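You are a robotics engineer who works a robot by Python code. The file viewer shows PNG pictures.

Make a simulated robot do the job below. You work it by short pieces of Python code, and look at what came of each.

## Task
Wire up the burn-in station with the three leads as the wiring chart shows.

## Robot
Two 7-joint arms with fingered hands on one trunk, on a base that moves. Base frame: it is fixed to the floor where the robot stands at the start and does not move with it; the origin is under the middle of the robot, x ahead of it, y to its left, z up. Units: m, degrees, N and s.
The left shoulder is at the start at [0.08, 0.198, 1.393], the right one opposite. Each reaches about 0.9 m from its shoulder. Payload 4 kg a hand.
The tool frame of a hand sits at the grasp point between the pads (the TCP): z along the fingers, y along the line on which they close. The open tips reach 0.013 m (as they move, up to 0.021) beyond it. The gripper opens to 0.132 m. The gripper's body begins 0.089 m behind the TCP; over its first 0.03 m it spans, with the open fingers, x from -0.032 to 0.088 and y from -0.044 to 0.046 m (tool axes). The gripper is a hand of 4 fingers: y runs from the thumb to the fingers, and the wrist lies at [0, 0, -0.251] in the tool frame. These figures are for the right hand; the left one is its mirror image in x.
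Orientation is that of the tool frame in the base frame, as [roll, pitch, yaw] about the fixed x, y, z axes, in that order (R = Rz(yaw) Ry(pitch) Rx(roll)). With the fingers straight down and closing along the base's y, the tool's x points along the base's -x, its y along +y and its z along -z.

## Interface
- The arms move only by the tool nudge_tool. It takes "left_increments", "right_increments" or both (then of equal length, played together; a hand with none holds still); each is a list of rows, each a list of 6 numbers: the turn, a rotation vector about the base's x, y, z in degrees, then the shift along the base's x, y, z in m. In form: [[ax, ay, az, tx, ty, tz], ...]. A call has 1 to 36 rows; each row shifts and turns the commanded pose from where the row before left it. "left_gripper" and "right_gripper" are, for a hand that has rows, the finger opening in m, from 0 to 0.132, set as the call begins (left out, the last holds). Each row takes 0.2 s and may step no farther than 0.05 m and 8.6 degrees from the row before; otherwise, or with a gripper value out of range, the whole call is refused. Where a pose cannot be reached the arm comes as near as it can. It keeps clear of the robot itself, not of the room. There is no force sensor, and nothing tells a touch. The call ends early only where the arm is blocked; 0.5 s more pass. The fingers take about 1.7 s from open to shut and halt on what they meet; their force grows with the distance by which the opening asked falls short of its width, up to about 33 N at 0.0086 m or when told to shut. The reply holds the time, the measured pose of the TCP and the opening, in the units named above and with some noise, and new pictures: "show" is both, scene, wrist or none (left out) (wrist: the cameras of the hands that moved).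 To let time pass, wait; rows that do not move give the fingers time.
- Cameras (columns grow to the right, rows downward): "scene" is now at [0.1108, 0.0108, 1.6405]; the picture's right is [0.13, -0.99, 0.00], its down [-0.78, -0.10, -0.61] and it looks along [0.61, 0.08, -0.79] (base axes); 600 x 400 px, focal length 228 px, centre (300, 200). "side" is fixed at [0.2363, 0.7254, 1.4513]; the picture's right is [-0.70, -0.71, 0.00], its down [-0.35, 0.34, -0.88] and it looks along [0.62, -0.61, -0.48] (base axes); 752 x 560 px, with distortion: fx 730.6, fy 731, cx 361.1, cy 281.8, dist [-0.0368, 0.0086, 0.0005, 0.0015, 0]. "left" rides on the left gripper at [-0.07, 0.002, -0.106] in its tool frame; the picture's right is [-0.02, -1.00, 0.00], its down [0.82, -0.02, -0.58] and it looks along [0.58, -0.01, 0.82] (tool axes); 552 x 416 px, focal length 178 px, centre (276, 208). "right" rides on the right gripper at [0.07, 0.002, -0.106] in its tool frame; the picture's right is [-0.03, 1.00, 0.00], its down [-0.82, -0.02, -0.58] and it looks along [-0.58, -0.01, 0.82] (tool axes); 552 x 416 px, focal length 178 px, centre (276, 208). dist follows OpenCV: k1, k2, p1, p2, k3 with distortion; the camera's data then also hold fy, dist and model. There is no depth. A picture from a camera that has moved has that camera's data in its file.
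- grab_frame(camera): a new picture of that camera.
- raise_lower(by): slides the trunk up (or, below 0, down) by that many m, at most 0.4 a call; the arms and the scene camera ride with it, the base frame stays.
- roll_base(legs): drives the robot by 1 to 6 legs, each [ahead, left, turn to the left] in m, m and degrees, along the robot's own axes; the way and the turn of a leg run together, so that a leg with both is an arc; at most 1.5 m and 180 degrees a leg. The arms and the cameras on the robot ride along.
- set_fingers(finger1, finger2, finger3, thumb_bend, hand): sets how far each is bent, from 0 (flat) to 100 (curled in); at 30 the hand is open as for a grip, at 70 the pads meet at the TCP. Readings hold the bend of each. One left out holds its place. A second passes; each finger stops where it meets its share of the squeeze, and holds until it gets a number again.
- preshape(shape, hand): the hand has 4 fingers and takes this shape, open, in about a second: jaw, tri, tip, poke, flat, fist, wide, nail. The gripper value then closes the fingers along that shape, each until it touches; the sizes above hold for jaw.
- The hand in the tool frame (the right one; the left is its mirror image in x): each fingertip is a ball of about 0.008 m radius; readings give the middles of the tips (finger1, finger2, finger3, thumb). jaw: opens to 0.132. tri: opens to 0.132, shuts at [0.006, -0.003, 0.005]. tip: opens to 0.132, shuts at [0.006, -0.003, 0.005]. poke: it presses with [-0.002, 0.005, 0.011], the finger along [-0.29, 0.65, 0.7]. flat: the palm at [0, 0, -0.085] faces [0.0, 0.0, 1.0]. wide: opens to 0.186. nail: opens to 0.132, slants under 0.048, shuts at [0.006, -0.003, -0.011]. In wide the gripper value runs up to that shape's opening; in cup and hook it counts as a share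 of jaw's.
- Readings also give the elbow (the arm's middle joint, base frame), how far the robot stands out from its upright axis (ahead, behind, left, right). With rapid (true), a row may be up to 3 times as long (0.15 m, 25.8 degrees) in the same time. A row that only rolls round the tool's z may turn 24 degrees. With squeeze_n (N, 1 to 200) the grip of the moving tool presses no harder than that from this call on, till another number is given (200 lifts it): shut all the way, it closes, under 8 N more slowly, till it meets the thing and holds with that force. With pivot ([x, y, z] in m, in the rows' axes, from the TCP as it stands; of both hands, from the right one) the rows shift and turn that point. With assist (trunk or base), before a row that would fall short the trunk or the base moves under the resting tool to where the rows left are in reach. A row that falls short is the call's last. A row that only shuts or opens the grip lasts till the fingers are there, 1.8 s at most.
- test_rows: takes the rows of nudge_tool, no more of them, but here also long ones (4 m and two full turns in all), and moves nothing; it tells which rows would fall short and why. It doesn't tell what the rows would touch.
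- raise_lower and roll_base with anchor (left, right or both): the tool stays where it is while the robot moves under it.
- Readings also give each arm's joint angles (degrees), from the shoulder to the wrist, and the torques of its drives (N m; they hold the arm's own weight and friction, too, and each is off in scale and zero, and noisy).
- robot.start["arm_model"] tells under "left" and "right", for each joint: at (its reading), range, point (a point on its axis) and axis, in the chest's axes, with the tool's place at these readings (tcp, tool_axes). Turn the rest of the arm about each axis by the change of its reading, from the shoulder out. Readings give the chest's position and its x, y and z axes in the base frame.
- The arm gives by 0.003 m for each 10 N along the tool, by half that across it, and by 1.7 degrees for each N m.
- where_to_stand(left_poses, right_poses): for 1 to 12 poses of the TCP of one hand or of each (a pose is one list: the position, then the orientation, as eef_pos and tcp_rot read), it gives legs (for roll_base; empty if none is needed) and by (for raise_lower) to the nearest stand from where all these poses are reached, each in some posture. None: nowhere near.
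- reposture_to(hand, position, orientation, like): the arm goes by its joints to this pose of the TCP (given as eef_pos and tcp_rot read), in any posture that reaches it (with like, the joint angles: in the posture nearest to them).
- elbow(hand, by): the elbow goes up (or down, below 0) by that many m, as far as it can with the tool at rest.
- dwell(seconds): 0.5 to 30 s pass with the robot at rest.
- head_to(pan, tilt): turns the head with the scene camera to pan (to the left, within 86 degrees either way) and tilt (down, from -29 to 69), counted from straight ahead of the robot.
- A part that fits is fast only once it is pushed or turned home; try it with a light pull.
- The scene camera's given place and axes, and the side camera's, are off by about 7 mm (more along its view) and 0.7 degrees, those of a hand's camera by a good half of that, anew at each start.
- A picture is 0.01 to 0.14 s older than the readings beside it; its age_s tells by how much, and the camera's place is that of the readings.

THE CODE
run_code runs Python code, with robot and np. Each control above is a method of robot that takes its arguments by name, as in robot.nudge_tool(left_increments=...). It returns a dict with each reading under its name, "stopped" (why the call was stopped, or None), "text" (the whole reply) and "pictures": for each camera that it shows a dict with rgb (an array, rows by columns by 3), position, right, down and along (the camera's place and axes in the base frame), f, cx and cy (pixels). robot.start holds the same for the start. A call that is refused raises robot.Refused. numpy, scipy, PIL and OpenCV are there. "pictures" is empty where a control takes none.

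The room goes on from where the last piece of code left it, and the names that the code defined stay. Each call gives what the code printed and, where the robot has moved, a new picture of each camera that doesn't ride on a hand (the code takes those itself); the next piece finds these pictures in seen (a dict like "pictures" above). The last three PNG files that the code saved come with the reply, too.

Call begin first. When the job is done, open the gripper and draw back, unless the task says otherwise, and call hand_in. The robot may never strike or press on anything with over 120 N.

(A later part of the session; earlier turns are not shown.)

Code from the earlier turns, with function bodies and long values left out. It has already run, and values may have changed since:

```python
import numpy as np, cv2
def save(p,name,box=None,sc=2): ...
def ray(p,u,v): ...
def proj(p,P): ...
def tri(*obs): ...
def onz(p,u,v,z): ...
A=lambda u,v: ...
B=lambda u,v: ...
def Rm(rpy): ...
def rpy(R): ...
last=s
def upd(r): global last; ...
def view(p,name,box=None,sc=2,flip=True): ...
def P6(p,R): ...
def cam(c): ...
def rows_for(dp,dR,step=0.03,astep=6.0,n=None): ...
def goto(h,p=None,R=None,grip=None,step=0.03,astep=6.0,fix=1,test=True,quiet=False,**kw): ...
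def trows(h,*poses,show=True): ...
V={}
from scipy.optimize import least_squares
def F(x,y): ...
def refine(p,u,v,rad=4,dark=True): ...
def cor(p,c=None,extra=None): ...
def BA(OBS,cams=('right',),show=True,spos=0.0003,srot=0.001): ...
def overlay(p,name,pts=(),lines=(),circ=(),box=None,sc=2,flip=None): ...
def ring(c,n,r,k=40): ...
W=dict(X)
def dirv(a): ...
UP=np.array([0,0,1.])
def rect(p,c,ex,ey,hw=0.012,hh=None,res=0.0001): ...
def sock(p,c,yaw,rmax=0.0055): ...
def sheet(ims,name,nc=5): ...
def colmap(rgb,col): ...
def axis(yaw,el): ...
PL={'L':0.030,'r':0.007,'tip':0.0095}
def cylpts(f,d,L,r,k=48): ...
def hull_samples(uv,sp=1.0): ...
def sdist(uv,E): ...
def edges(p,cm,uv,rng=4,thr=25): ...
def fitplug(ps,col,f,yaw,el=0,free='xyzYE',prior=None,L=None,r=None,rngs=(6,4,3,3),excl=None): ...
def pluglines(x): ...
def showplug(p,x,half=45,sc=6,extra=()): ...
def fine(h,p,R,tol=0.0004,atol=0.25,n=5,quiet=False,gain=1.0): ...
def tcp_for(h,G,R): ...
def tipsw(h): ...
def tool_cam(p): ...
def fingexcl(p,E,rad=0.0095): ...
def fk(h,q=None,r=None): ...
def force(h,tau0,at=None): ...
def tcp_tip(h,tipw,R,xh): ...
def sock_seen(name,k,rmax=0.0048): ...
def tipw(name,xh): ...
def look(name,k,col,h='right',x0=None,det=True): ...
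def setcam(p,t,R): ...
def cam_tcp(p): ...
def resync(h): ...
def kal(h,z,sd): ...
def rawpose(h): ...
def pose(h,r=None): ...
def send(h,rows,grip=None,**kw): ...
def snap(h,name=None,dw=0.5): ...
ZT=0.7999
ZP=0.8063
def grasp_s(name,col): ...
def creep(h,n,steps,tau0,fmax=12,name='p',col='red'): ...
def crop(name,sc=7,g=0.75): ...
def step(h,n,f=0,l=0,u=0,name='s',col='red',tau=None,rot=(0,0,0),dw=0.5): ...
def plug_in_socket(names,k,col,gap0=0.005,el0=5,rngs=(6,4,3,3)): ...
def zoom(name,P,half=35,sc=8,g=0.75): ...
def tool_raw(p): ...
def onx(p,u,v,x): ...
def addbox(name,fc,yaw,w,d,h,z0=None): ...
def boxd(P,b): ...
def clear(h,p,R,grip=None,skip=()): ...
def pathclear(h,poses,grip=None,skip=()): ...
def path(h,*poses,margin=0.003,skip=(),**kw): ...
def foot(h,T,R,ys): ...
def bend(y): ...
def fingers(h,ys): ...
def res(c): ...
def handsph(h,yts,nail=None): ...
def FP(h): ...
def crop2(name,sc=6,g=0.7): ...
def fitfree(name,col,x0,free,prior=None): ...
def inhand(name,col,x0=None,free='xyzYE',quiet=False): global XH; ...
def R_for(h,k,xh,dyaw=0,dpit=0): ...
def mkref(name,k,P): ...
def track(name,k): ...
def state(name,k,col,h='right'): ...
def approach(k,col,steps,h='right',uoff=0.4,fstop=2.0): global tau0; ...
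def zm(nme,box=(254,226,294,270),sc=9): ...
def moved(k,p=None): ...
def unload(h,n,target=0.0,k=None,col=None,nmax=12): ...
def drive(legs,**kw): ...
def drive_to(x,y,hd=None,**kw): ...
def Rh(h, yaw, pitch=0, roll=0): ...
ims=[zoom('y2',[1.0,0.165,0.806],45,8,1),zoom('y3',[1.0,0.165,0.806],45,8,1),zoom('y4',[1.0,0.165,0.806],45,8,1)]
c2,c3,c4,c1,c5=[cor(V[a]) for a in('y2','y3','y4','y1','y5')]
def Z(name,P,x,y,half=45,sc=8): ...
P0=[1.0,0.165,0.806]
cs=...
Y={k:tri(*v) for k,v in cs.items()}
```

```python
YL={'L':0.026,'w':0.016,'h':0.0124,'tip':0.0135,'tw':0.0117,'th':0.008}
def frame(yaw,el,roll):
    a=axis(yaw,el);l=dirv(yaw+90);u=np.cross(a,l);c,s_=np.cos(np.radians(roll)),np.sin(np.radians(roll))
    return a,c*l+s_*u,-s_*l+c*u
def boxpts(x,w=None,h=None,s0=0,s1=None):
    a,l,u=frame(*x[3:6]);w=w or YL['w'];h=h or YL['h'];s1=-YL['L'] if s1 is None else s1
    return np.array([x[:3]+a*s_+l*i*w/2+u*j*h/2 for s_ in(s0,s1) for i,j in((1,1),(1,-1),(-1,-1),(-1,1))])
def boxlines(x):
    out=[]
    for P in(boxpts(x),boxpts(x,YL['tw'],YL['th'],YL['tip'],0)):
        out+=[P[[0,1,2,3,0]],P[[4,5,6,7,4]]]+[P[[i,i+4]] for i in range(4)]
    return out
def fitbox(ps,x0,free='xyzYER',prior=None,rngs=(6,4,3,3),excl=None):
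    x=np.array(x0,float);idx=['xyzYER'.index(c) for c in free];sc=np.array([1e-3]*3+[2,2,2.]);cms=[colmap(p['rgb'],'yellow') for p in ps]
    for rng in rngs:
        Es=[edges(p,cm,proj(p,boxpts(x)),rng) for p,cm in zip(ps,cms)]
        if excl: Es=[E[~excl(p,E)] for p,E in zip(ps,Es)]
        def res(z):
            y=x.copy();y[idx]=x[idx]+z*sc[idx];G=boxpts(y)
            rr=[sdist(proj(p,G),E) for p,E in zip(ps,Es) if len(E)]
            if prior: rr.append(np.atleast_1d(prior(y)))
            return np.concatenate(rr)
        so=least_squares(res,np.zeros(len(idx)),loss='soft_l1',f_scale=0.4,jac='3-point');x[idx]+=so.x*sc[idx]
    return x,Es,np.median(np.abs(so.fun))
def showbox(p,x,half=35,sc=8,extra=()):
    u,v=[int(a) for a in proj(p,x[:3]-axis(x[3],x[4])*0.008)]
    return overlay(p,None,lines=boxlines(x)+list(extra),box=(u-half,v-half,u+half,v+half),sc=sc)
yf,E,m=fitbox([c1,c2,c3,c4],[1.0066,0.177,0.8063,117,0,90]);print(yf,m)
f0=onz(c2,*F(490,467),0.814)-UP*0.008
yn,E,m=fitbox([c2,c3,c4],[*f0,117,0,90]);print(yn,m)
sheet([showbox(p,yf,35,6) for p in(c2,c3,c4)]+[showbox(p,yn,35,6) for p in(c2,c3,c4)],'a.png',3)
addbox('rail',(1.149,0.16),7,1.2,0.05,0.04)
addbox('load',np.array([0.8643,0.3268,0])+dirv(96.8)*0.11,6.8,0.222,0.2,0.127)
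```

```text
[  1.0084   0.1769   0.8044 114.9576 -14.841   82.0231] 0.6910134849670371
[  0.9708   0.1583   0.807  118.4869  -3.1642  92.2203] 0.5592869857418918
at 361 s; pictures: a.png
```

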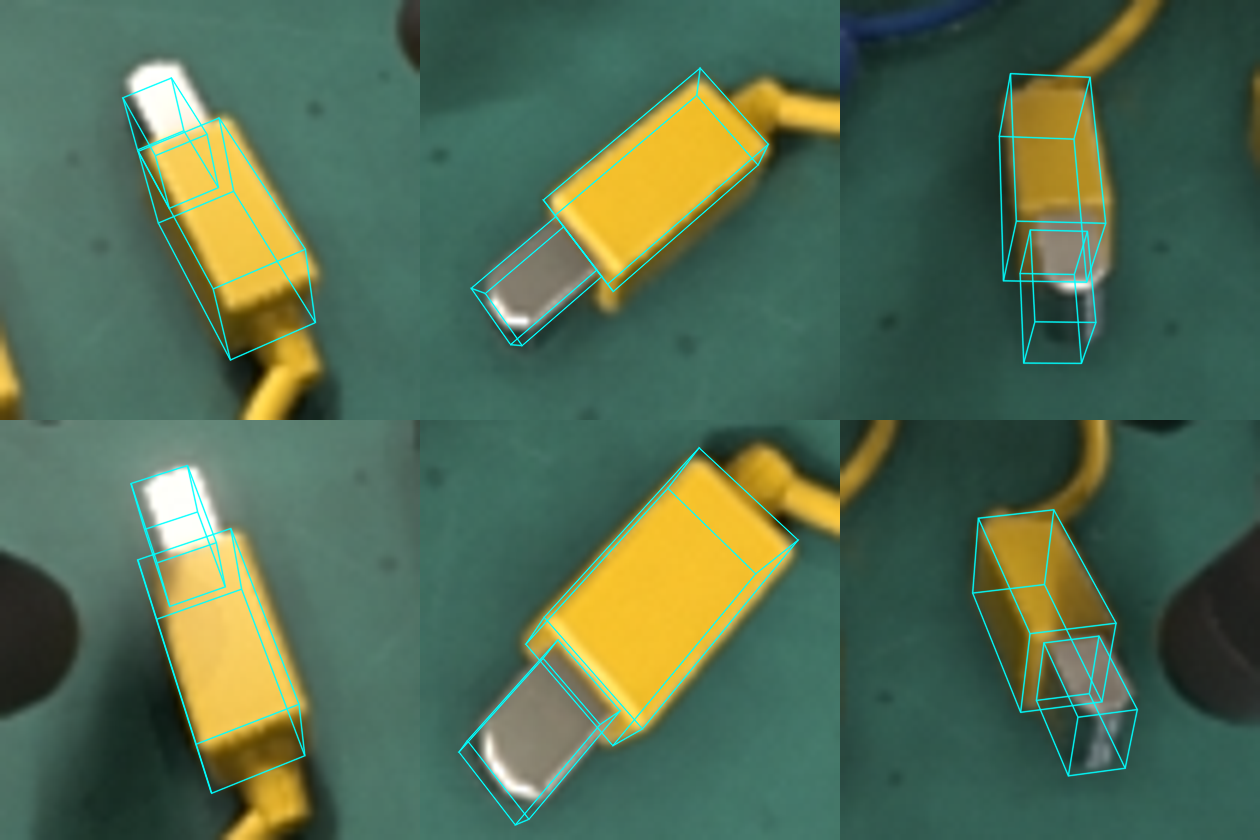

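```python
def colmap(rgb,col):
    a=rgb.astype(np.float32)
    if col=='red': return a[...,0]-(a[...,1]+a[...,2])/2
    if col=='blue': return (a[...,2]-(a[...,1]*0.8+a[...,0]*0.2))*1.5
    if col=='yellow': return 260*(a[...,0]-a[...,2])/(a.sum(2)+25)
yf,E,m=fitbox([c1,c2,c3,c4],[1.0066,0.177,0.8063,117,0,90],'xyzY',rngs=(3,3));print(yf,m)
yn,E,m=fitbox([c2,c3,c4],[0.9708,0.1583,0.8063,118,0,90],'xyzY',rngs=(3,3));print(yn,m)
sheet([showbox(p,yf,35,6) for p in(c2,c3,c4)]+[showbox(p,yn,35,6) for p in(c2,c3,c4)],'a.png',3)
R=Rh('right',yn[3]);G=yn[:3]-dirv(yn[3])*0.018;G[2]=0.8085
T=G-R@[-0.018,0,0.005];print(T,clear('right',T,R,0.03))
overlay(c2,'b.png',lines=foot('right',T,R,[0.036,0.019,-0.019,-0.02]),box=(220,60,380,230),sc=6);
```

```text
[  1.007    0.177    0.8077 119.5669   0.      90.    ] 0.6854014554901369
[  0.9707   0.1578   0.808  119.1703   0.      90.    ] 0.715550491337595
[0.9883 0.1264 0.8135] {'fixture': 0.006079304195154815, 'boards': 0.05907930419515474, 'source': 0.16050070728510235, 'load': 0.15679157999177729, 'logger': 0.11065180505444001, 'chart': 0.11602286115408522, 'rail': 0.09533334195192959, 'bench': 0.016599999999999972}
at 361 s; pictures: a.png, b.png
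```

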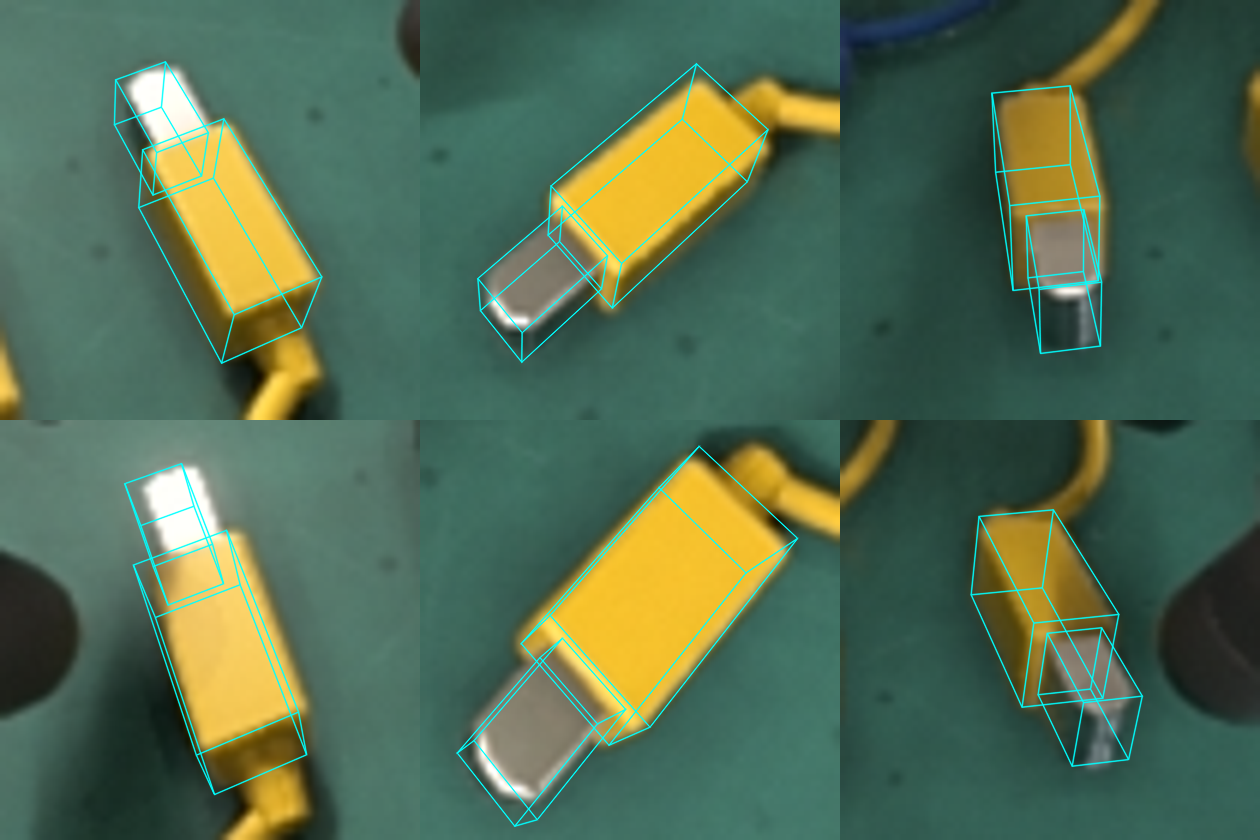

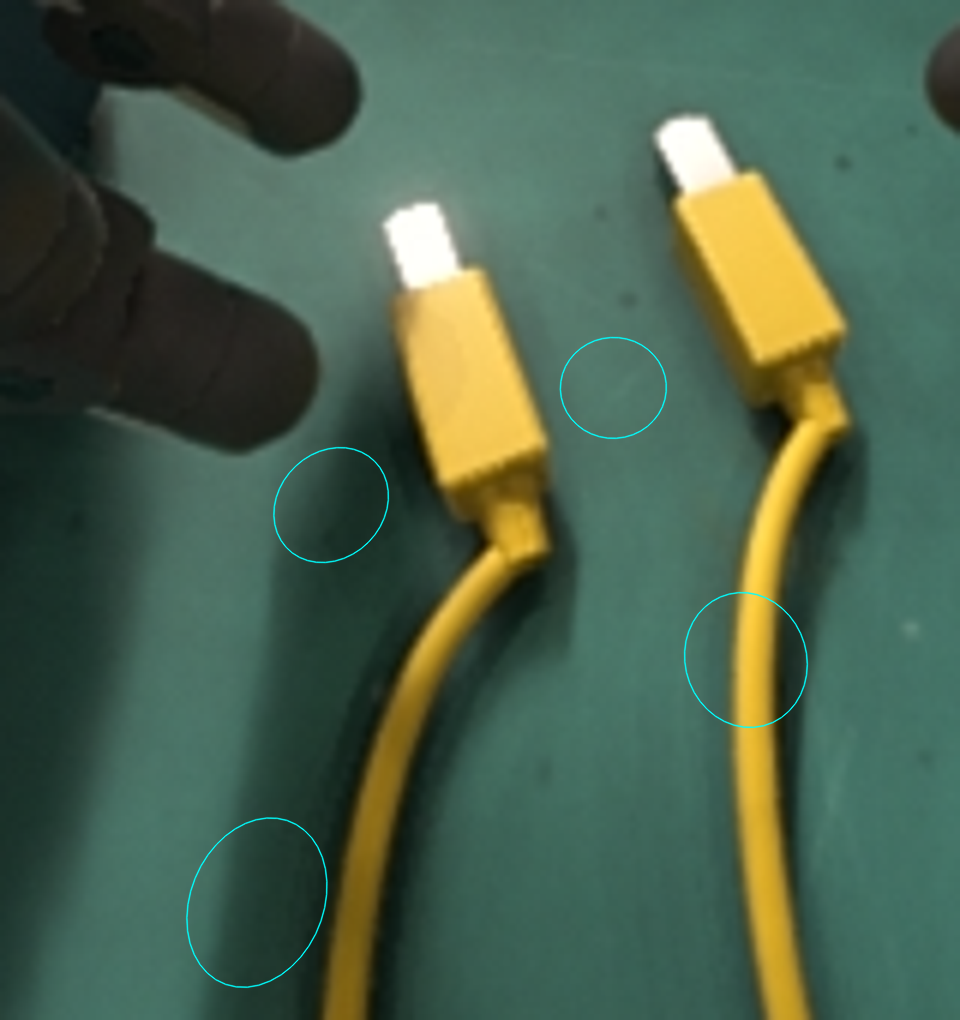

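```python
path('right',([1.0,0.08,0.90],Rh('right',45,0)),(T+[0.004,0,0.06],R),step=0.025)
upd(robot.preshape(shape='jaw',hand='right')) if clear('right',*pose('right'),0.132)['fixture']>0.003 else print('no room')
send('right',[[0]*6],grip=0.024,squeeze_n=200)
print(fingers('right',[0.009,0.02,0.02,0.009]))
route=[(T+[0,0,0.03],R),([0.99,0.09,0.93],Rh('right',125)),([0.96,-0.02,0.945],Rh('right',150)),([0.88,-0.10,0.945],Rh('right',175)),([0.80,-0.17,0.93],Rh('right',180)),([0.77,-0.19,0.83],Rh('right',180))]
trows('right',*route);print(pathclear('right',route))
path('right',(T+[0,0,0.022],R),step=0.015)
snap('right','g1');q=cor(V['g1'])
x,E,m=fitbox([q],[*yn[:2],0.8065,*yn[3:]],'xyY',rngs=(4,3));print(x,m)
overlay(q,'a.png',lines=foot('right',T,R,np.array(last['right_fingertips'])[:,1])+boxlines(x),box=(180,110,360,270),sc=6);
```

```text
right at [0.9931 0.125  0.8721] q [-12.7, 1.6, 38.3, 58.8, 137.6, 122.7, -51.8] clear (0.0153, 'fixture', np.float64(1.93))
no room
[ 0.0072  0.0154 -0.0143 -0.0065]
right hand would fall short: row 5, 6 (row 5: the arm would meet the robot's body; short by 0.024 m and 1.0 degrees; another posture of the arm reaches the last pose; with assist the robot looks for a place from which the rows are in reach)
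(0.0096, 'logger', np.float64(4.5))
right at [0.9875 0.1274 0.8361] q [-13.4, 2.6, 33.0, 58.1, 141.8, 114.8, -46.6] clear (0.0194, 'fixture', np.float64(1.0))
[  0.9722   0.1576   0.8065 117.9443   0.      90.    ] 0.9150800626931641
at 372 s; pictures: scene, side, a.png
```

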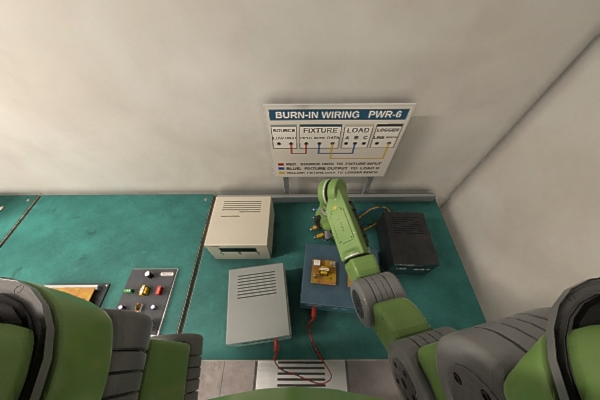

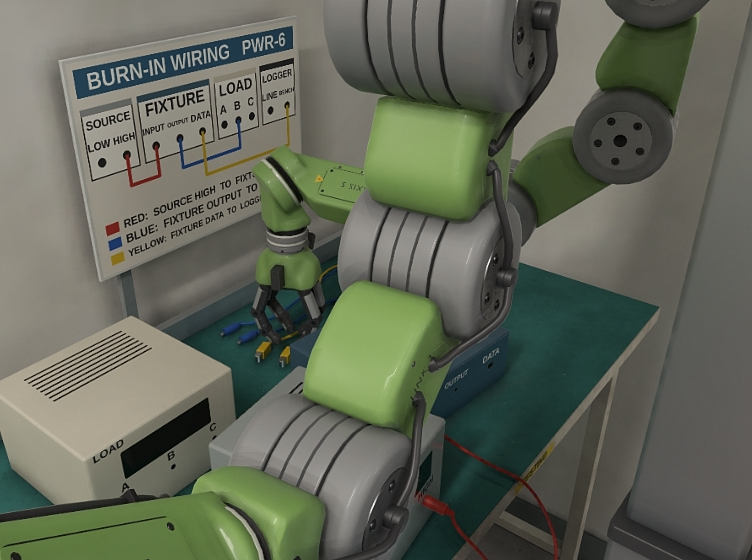

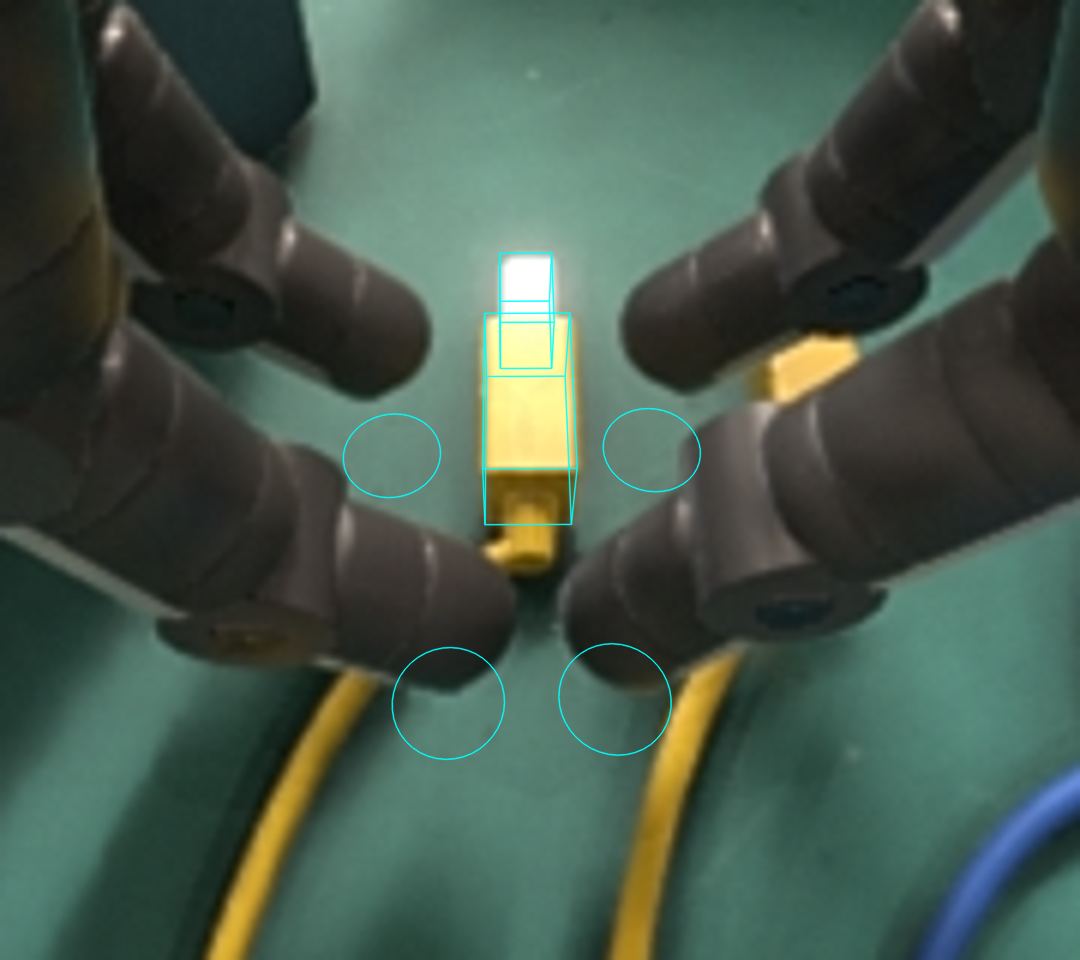

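```python
print(last['right_fingertips'],last['right_shape'])
R=Rh('right',x[3]+0.5);G=x[:3]-dirv(x[3])*0.015;G[2]=0.8095;T=G-R@[-0.018,0,0.005];n=dirv(x[3])
goto('right',T+[0,0,0.004],R,step=0.005,fix=0);snap('right');tau0=np.array(last['right_joint torques'])
for i in range(2): Fl=step('right',n,0,0,-2,'g2',col=None)
upd(robot.set_fingers(finger2=71,finger3=71,hand='right'))
snap('right','g3');print(force('right',tau0),last['right_fingertips'])
send('right',[[0,0,0,0,0,0.005]]*5);snap('right','g4');print(last['right_fingertips'])
sheet([crop2('g2'),crop2('g3'),crop2('g4')],'a.png',3)
```

```text
[[0.0178, 0.0104, 0.0044], [-0.0179, 0.0188, 0.0052], [-0.0183, -0.0187, 0.0049], [0.0188, -0.0104, 0.0053]] fingers
right at [0.9873 0.1286 0.8183] err [-0.4639  0.1388 -0.1688] ang 0.41 q [-13.3, 3.9, 30.2, 56.9, 144.4, 110.9, -44.2] w 0.0051 elb [0.7006, 0.0168, 1.1028]
g2 tcp [0.987  0.1286 0.8164] F [0.2 0.2 0.1] [-17.9  18.8   5.2 -18.1 -20.    5.9]
g2 tcp [0.9869 0.1286 0.8145] F [0.1 0.2 0.1] [-17.9  18.8   5.2 -17.6 -20.2   4.5]
[-0.7175 -0.4268  3.6848] [[0.0178, 0.0104, 0.0044], [-0.0174, 0.0114, 0.007], [-0.0176, -0.0118, 0.0072], [0.0188, -0.0104, 0.0053]]
[[0.0178, 0.0104, 0.0044], [-0.0177, 0.01, 0.006], [-0.0178, -0.0136, 0.0075], [0.0188, -0.0104, 0.0053]]
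at 379 s; pictures: scene, side, a.png
```

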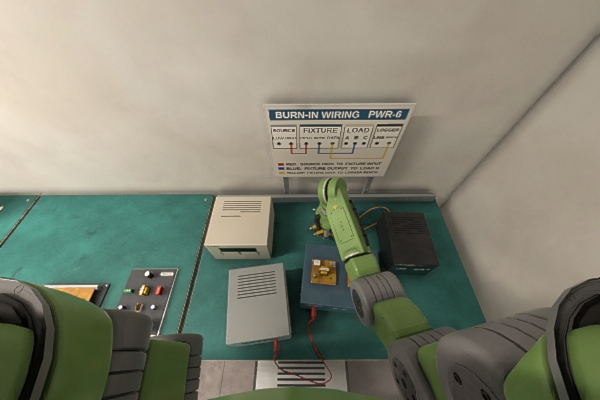

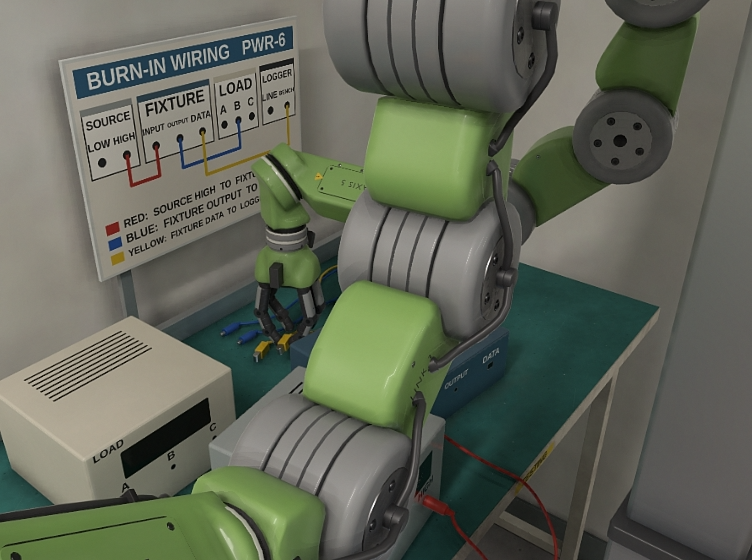

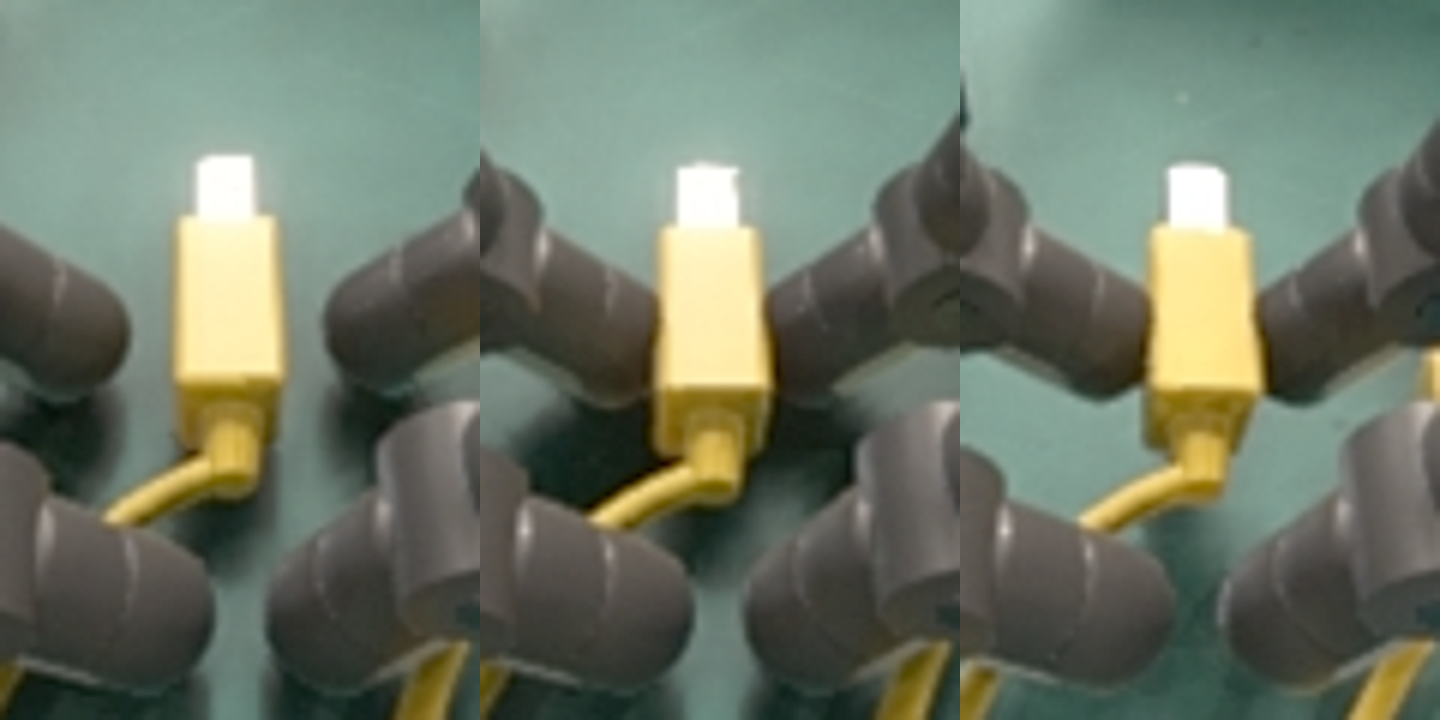

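```python
path('right',([0.99,0.10,0.92],Rh('right',125)),([0.97,-0.01,0.95],Rh('right',150)),([0.915,-0.075,0.955],Rh('right',175)),step=0.015,astep=4)
snap('right','g5');print(last['right_fingertips']);view(V['g5'],'a.png')
save(cam('scene'),'b.png',(270,170,470,330),5)
```

```text
right at [ 0.9169 -0.0759  0.9541] q [15.1, -33.7, 76.3, 64.7, 127.9, 137.2, -145.1] clear (0.0217, 'fixture', np.float64(0.07))
[[0.0178, 0.0104, 0.0044], [-0.0177, 0.01, 0.006], [-0.0178, -0.0136, 0.0075], [0.0188, -0.0104, 0.0053]]
at 385 s; pictures: scene, side, a.png, b.png
```

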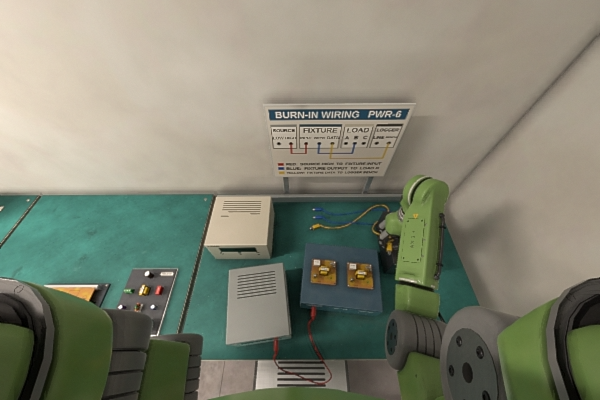

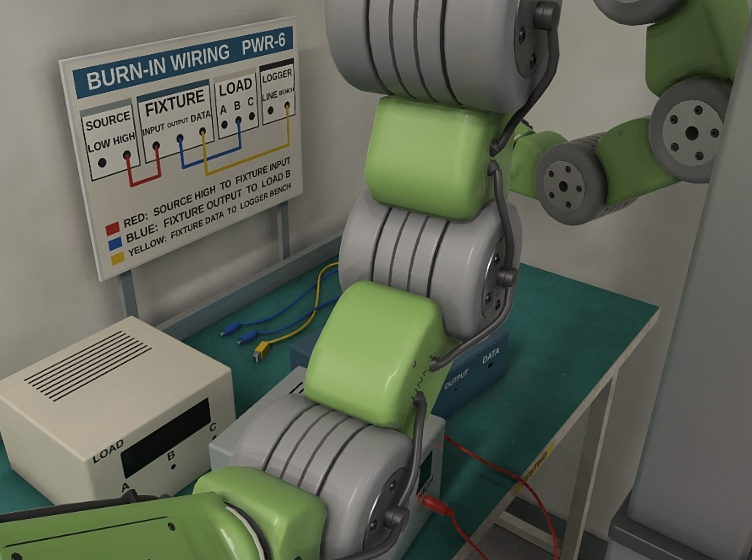

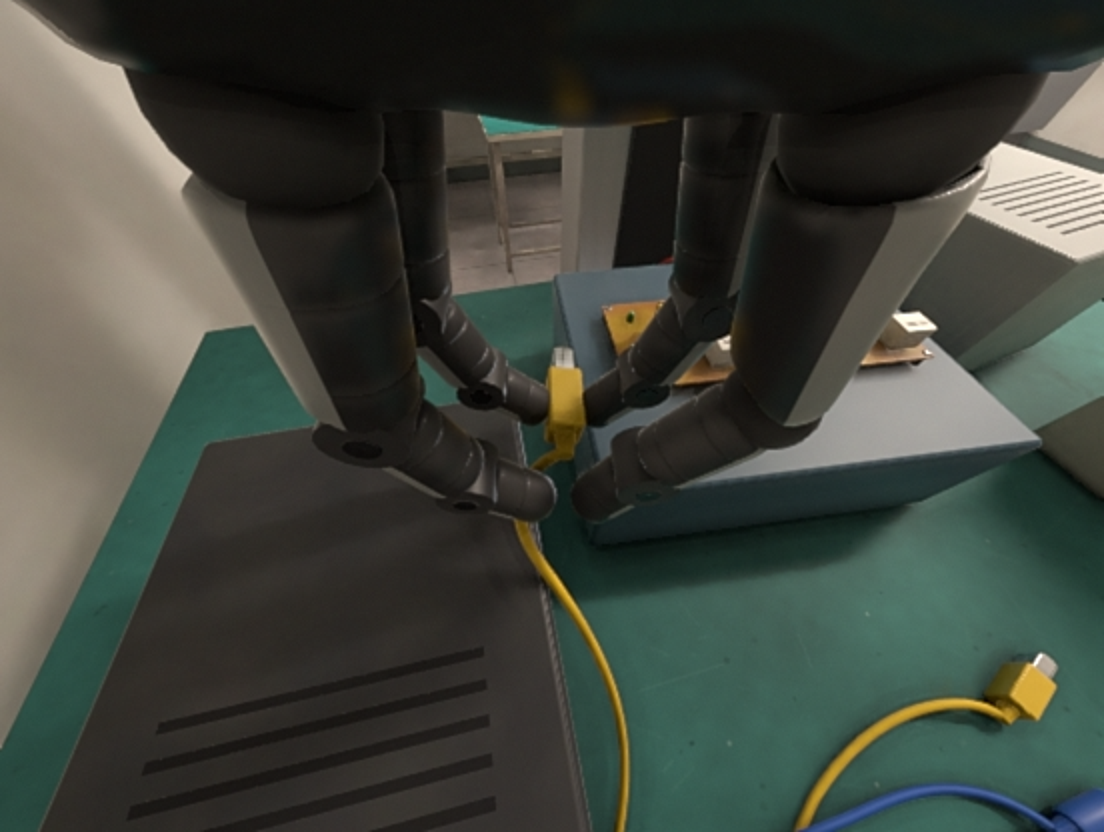

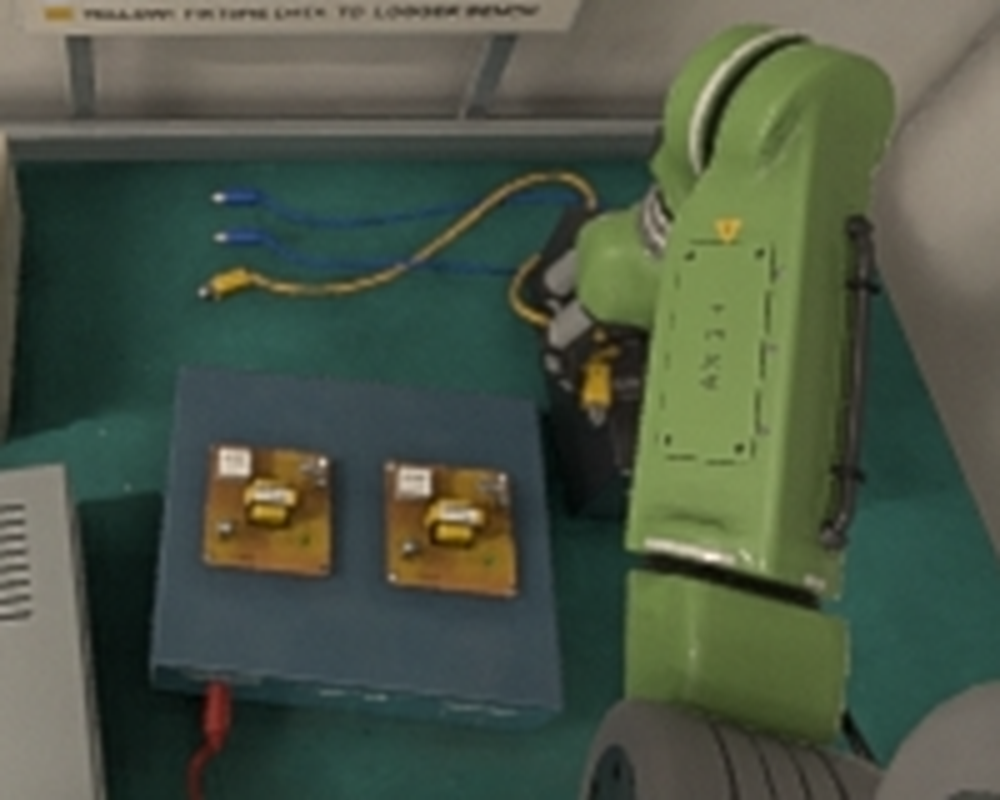

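```python
drive([[-0.11,0,0]]);
R1=Rh('right',170,0,-25);R2=Rh('right',170,0,-48)
PV=np.array([-0.018,-0.0017,0.0068])
G=np.array([0.765,-0.175,0.83])
route=[([0.80,-0.12,0.935],Rh('right',170,0,-10)),(G+[0,0,0.04]-R1@PV,R1),(G+[0,0,0.01]-R2@PV,R2)]
trows('right',*route);print(pathclear('right',route))
```

```text
base [0.3578, 0.1436, 7.3] chest [0.3572, 0.1462, 1.3878] R [ 0.8043 -0.0889  0.9542] L [0.2533 0.8649 1.0493]
every row is in reach
(-0.0133, 'logger', np.float64(3.0))
at 388 s; pictures: scene, side
```

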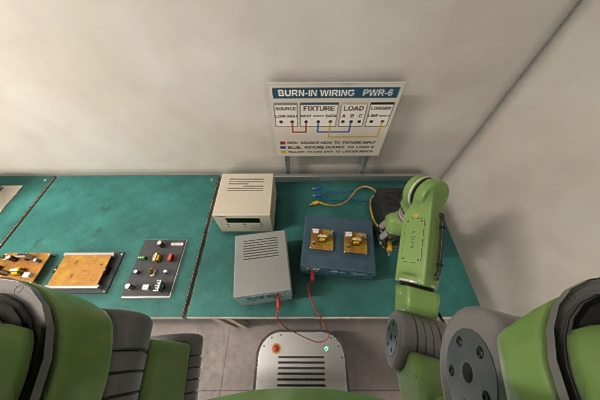

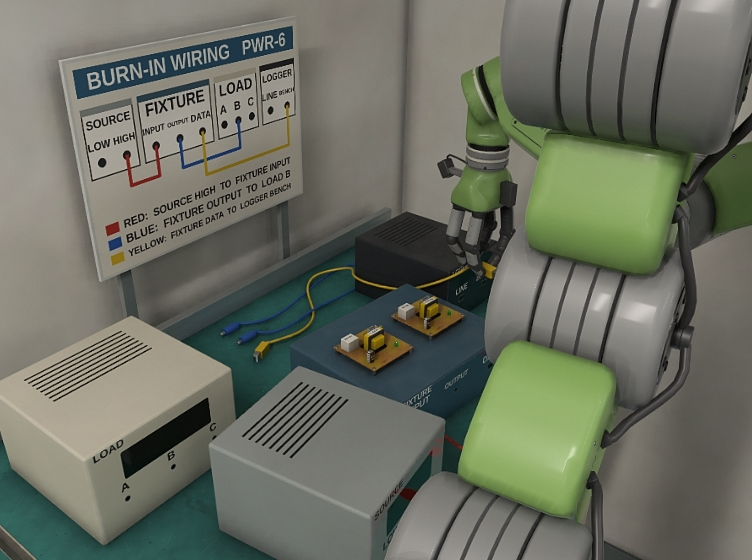

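```python
G=np.array([0.735,-0.178,0.83])
route=[([0.785,-0.125,0.935],Rh('right',170,0,-10)),(G+[0,0,0.04]-R1@PV,R1),(G+[0,0,0.0]-R2@PV,R2)]
print(clear('right',G-[0,0,0.015]-R2@PV,R2))
path('right',*route,step=0.012,astep=3)
snap('right','g6');print(last['right_fingertips'],last['right_elbow']);view(V['g6'],'a.png')
save(cam('scene'),'b.png',(290,160,490,320),5)
```

```text
{'fixture': -0.010493236263801345, 'boards': -0.01820460672871238, 'source': 0.17397202328137437, 'load': 0.2696830010631282, 'logger': -0.011737902376442332, 'chart': 0.33256816681486273, 'rail': 0.3153254890842418, 'bench': -0.0030335835900095216}
Traceback (most recent call last):
  File "code85", line 5, in <module>
    path('right',*route,step=0.012,astep=3)
    ~~~~^^^^^^^^^^^^^^^^^^^^^^^^^^^^^^^^^^^
  File "code44", line 47, in path
    if w[0]<margin: raise RuntimeError(f'too near {w}')
                    ^^^^^^^^^^^^^^^^^^^^^^^^^^^^^^^^^^^
RuntimeError: too near (-0.0117, 'logger', np.float64(3.0))
at 388 s; pictures: none, as the robot has not moved
```

```python
res_=[]
for gx in(0.70,0.72,0.74,0.76):
  for gy in(-0.18,-0.2,-0.22,-0.24):
    for yw in(130,150,170,185):
        Rr=Rh('right',yw,0,-47);c=clear('right',np.array([gx,gy,0.815])-Rr@PV,Rr,skip=('bench',));k=min(c,key=c.get)
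        tail=np.array([gx,gy,0])-dirv(yw)*0.02
        if c[k]>0.004: res_.append((round(np.linalg.norm(tail[:2]-[0.85,-0.08]),3),gx,gy,yw,k,round(c[k],3)))
for a in sorted(res_)[:8]: print(a)
```

```text
(np.float64(0.162), 0.72, -0.2, 185, 'fixture', 0.007)
(np.float64(0.165), 0.74, -0.22, 185, 'boards', 0.005)
(np.float64(0.176), 0.7, -0.2, 185, 'fixture', 0.007)
(np.float64(0.177), 0.72, -0.22, 185, 'boards', 0.015)
(np.float64(0.179), 0.7, -0.18, 130, 'logger', 0.007)
(np.float64(0.182), 0.74, -0.24, 185, 'boards', 0.008)
(np.float64(0.19), 0.7, -0.22, 185, 'fixture', 0.019)
(np.float64(0.193), 0.7, -0.2, 130, 'logger', 0.008)
at 388 s; pictures: none, as the robot has not moved
```

```python
G=np.array([0.72,-0.205,0.83]);R1=Rh('right',178,0,-25);R2=Rh('right',183,0,-47)
route=[([0.785,-0.13,0.935],Rh('right',172,0,-10)),(G+[0,0,0.04]-R1@PV,R1),(G+[0,0,0.0]-R2@PV,R2)]
path('right',*route,step=0.012,astep=3)
snap('right','g6');print(last['right_fingertips'],last['right_elbow']);view(V['g6'],'a.png')
save(cam('scene'),'b.png',(290,160,490,320),5)
```

```text
right at [ 0.7369 -0.2     0.8365] q [2.2, -36.9, 50.3, 66.5, 101.2, 101.9, -112.8] clear (0.0126, 'bench', np.float64(3.0))
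[[0.0178, 0.0104, 0.0044], [-0.0177, 0.01, 0.006], [-0.0178, -0.0136, 0.0075], [0.0188, -0.0104, 0.0053]] [0.4355, -0.0447, 1.0945]
at 394 s; pictures: scene, side, a.png, b.png
```

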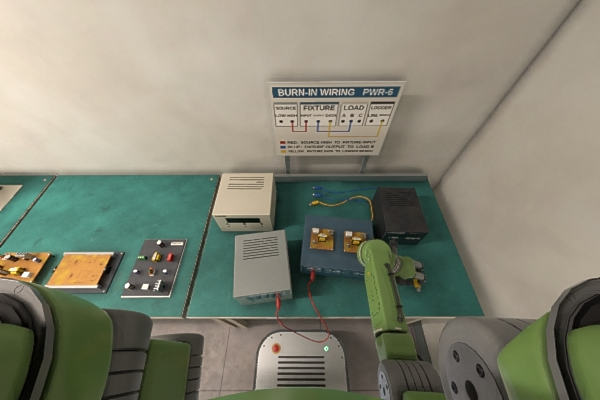

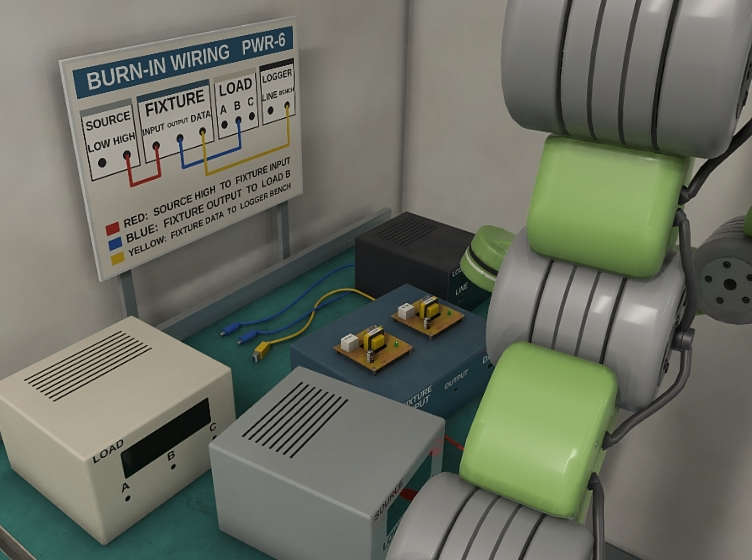

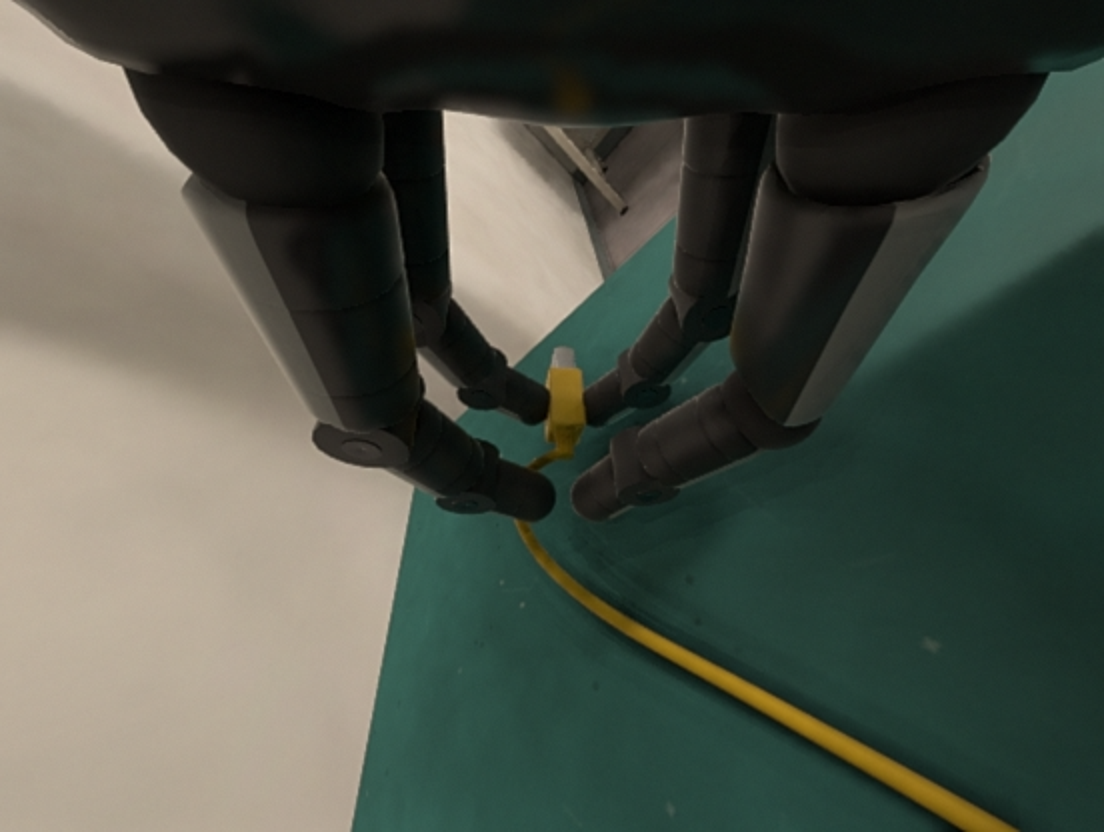

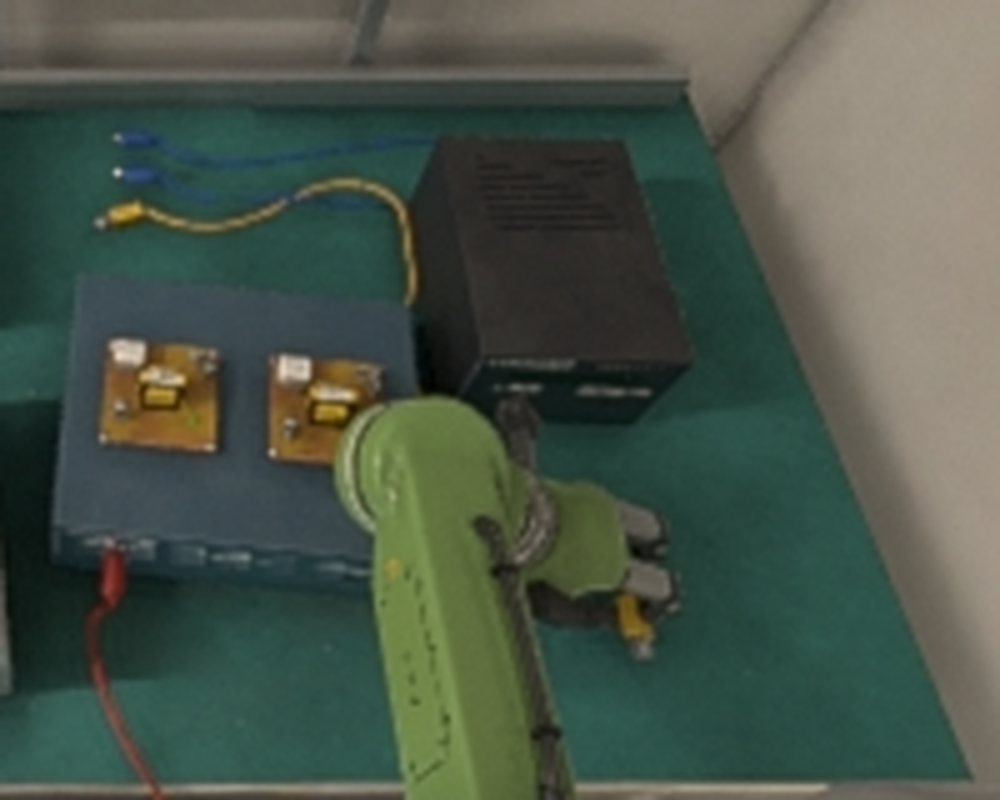

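```python
n=dirv(183);tau0=np.array(last['right_joint torques'])
step('right',n,0,0,-6,'g7',col=None);tau0=np.array(last['right_joint torques'])
for i in range(8):
    Fl=step('right',n,0,0,-1.5,'g7',col=None)
    if Fl[2]>1.8: break
upd(robot.set_fingers(finger2=58,finger1=58,hand='right'));snap('right','g8');print(last['right_fingertips'])
sheet([crop2('g7'),crop2('g8')],'a.png',2)
```

```text
g7 tcp [ 0.7365 -0.2003  0.8304] F [ 0.1 -0.3  0.3] [-17.7  10.    6.  -17.8 -13.6   7.5]
g7 tcp [ 0.7366 -0.2001  0.8293] F [-0.   0.2 -0.3] [-17.7  10.    6.  -17.8 -13.6   7.5]
g7 tcp [ 0.7367 -0.2001  0.8276] F [ 0.1  0.4 -0.3] [-17.7  10.    6.  -17.8 -13.6   7.5]
g7 tcp [ 0.7362 -0.1999  0.8257] F [ 0.3 -0.2  0.4] [-17.7  10.    6.  -17.8 -13.6   7.5]
g7 tcp [ 0.7365 -0.2     0.8244] F [ 0.1 -0.1  0.2] [-17.7  10.    6.  -17.8 -13.6   7.5]
g7 tcp [ 0.7366 -0.1999  0.8231] F [-1.  -0.3  2.8] [-17.7  10.    6.  -17.8 -13.6   7.5]
[[0.0173, 0.0289, 0.0053], [-0.0185, 0.0275, 0.0059], [-0.0179, -0.0133, 0.0081], [0.0188, -0.0104, 0.0053]]
at 402 s; pictures: scene, side, a.png
```

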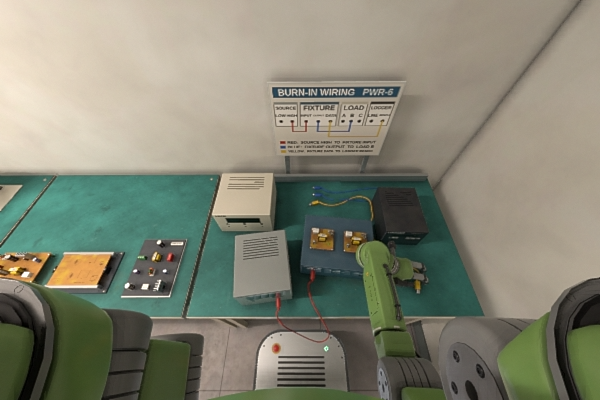

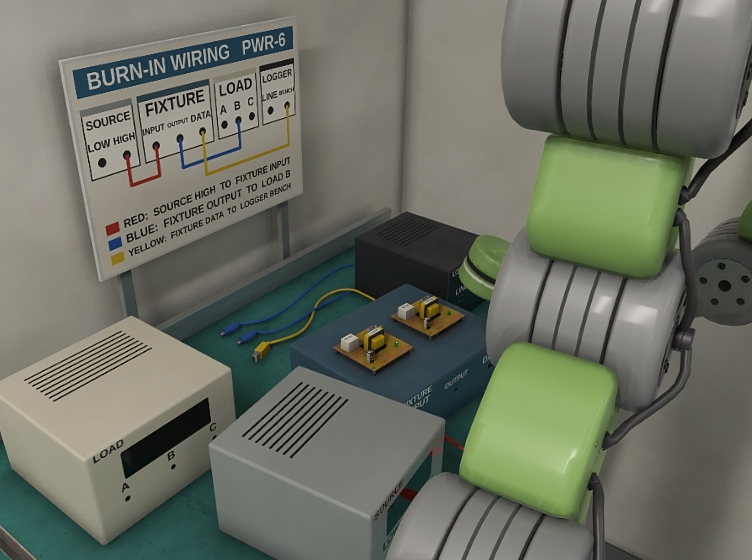

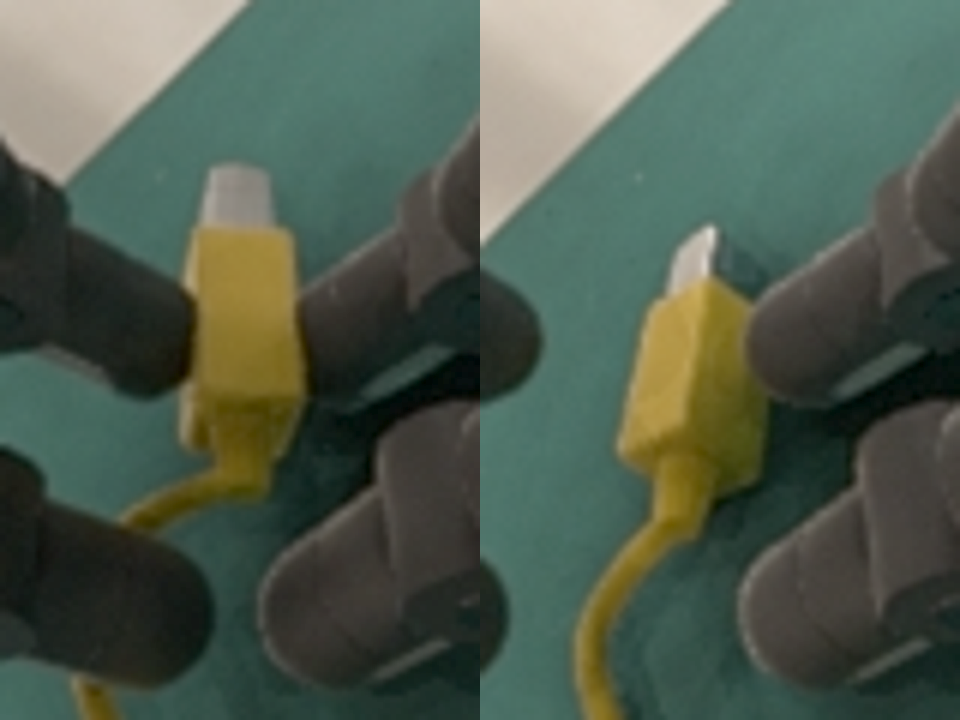

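```python
send('right',rows_for([0,0.004,0.03],[0,0,0],step=0.006))
path('right',([0.72,-0.21,0.87],Rh('right',165,0,0)),step=0.012,grip=0.06)
snap('right','g9');view(V['g9'],'a.png')
path('right',([0.73,-0.225,0.86],Rh('right',100,10,0)),step=0.012)
snap('right','g10');view(V['g10'],'b.png')
```

```text
right at [ 0.719  -0.2103  0.87  ] q [40.4, -37.1, 61.8, 73.3, 138.6, 121.0, -149.3] clear (0.0162, 'bench', np.float64(0.07))
right at [ 0.7299 -0.2231  0.8589] q [46.5, -23.0, 52.8, 67.7, 138.2, 132.6, -96.5] clear (0.0441, 'bench', np.float64(1.0))
at 411 s; pictures: scene, side, a.png, b.png
```

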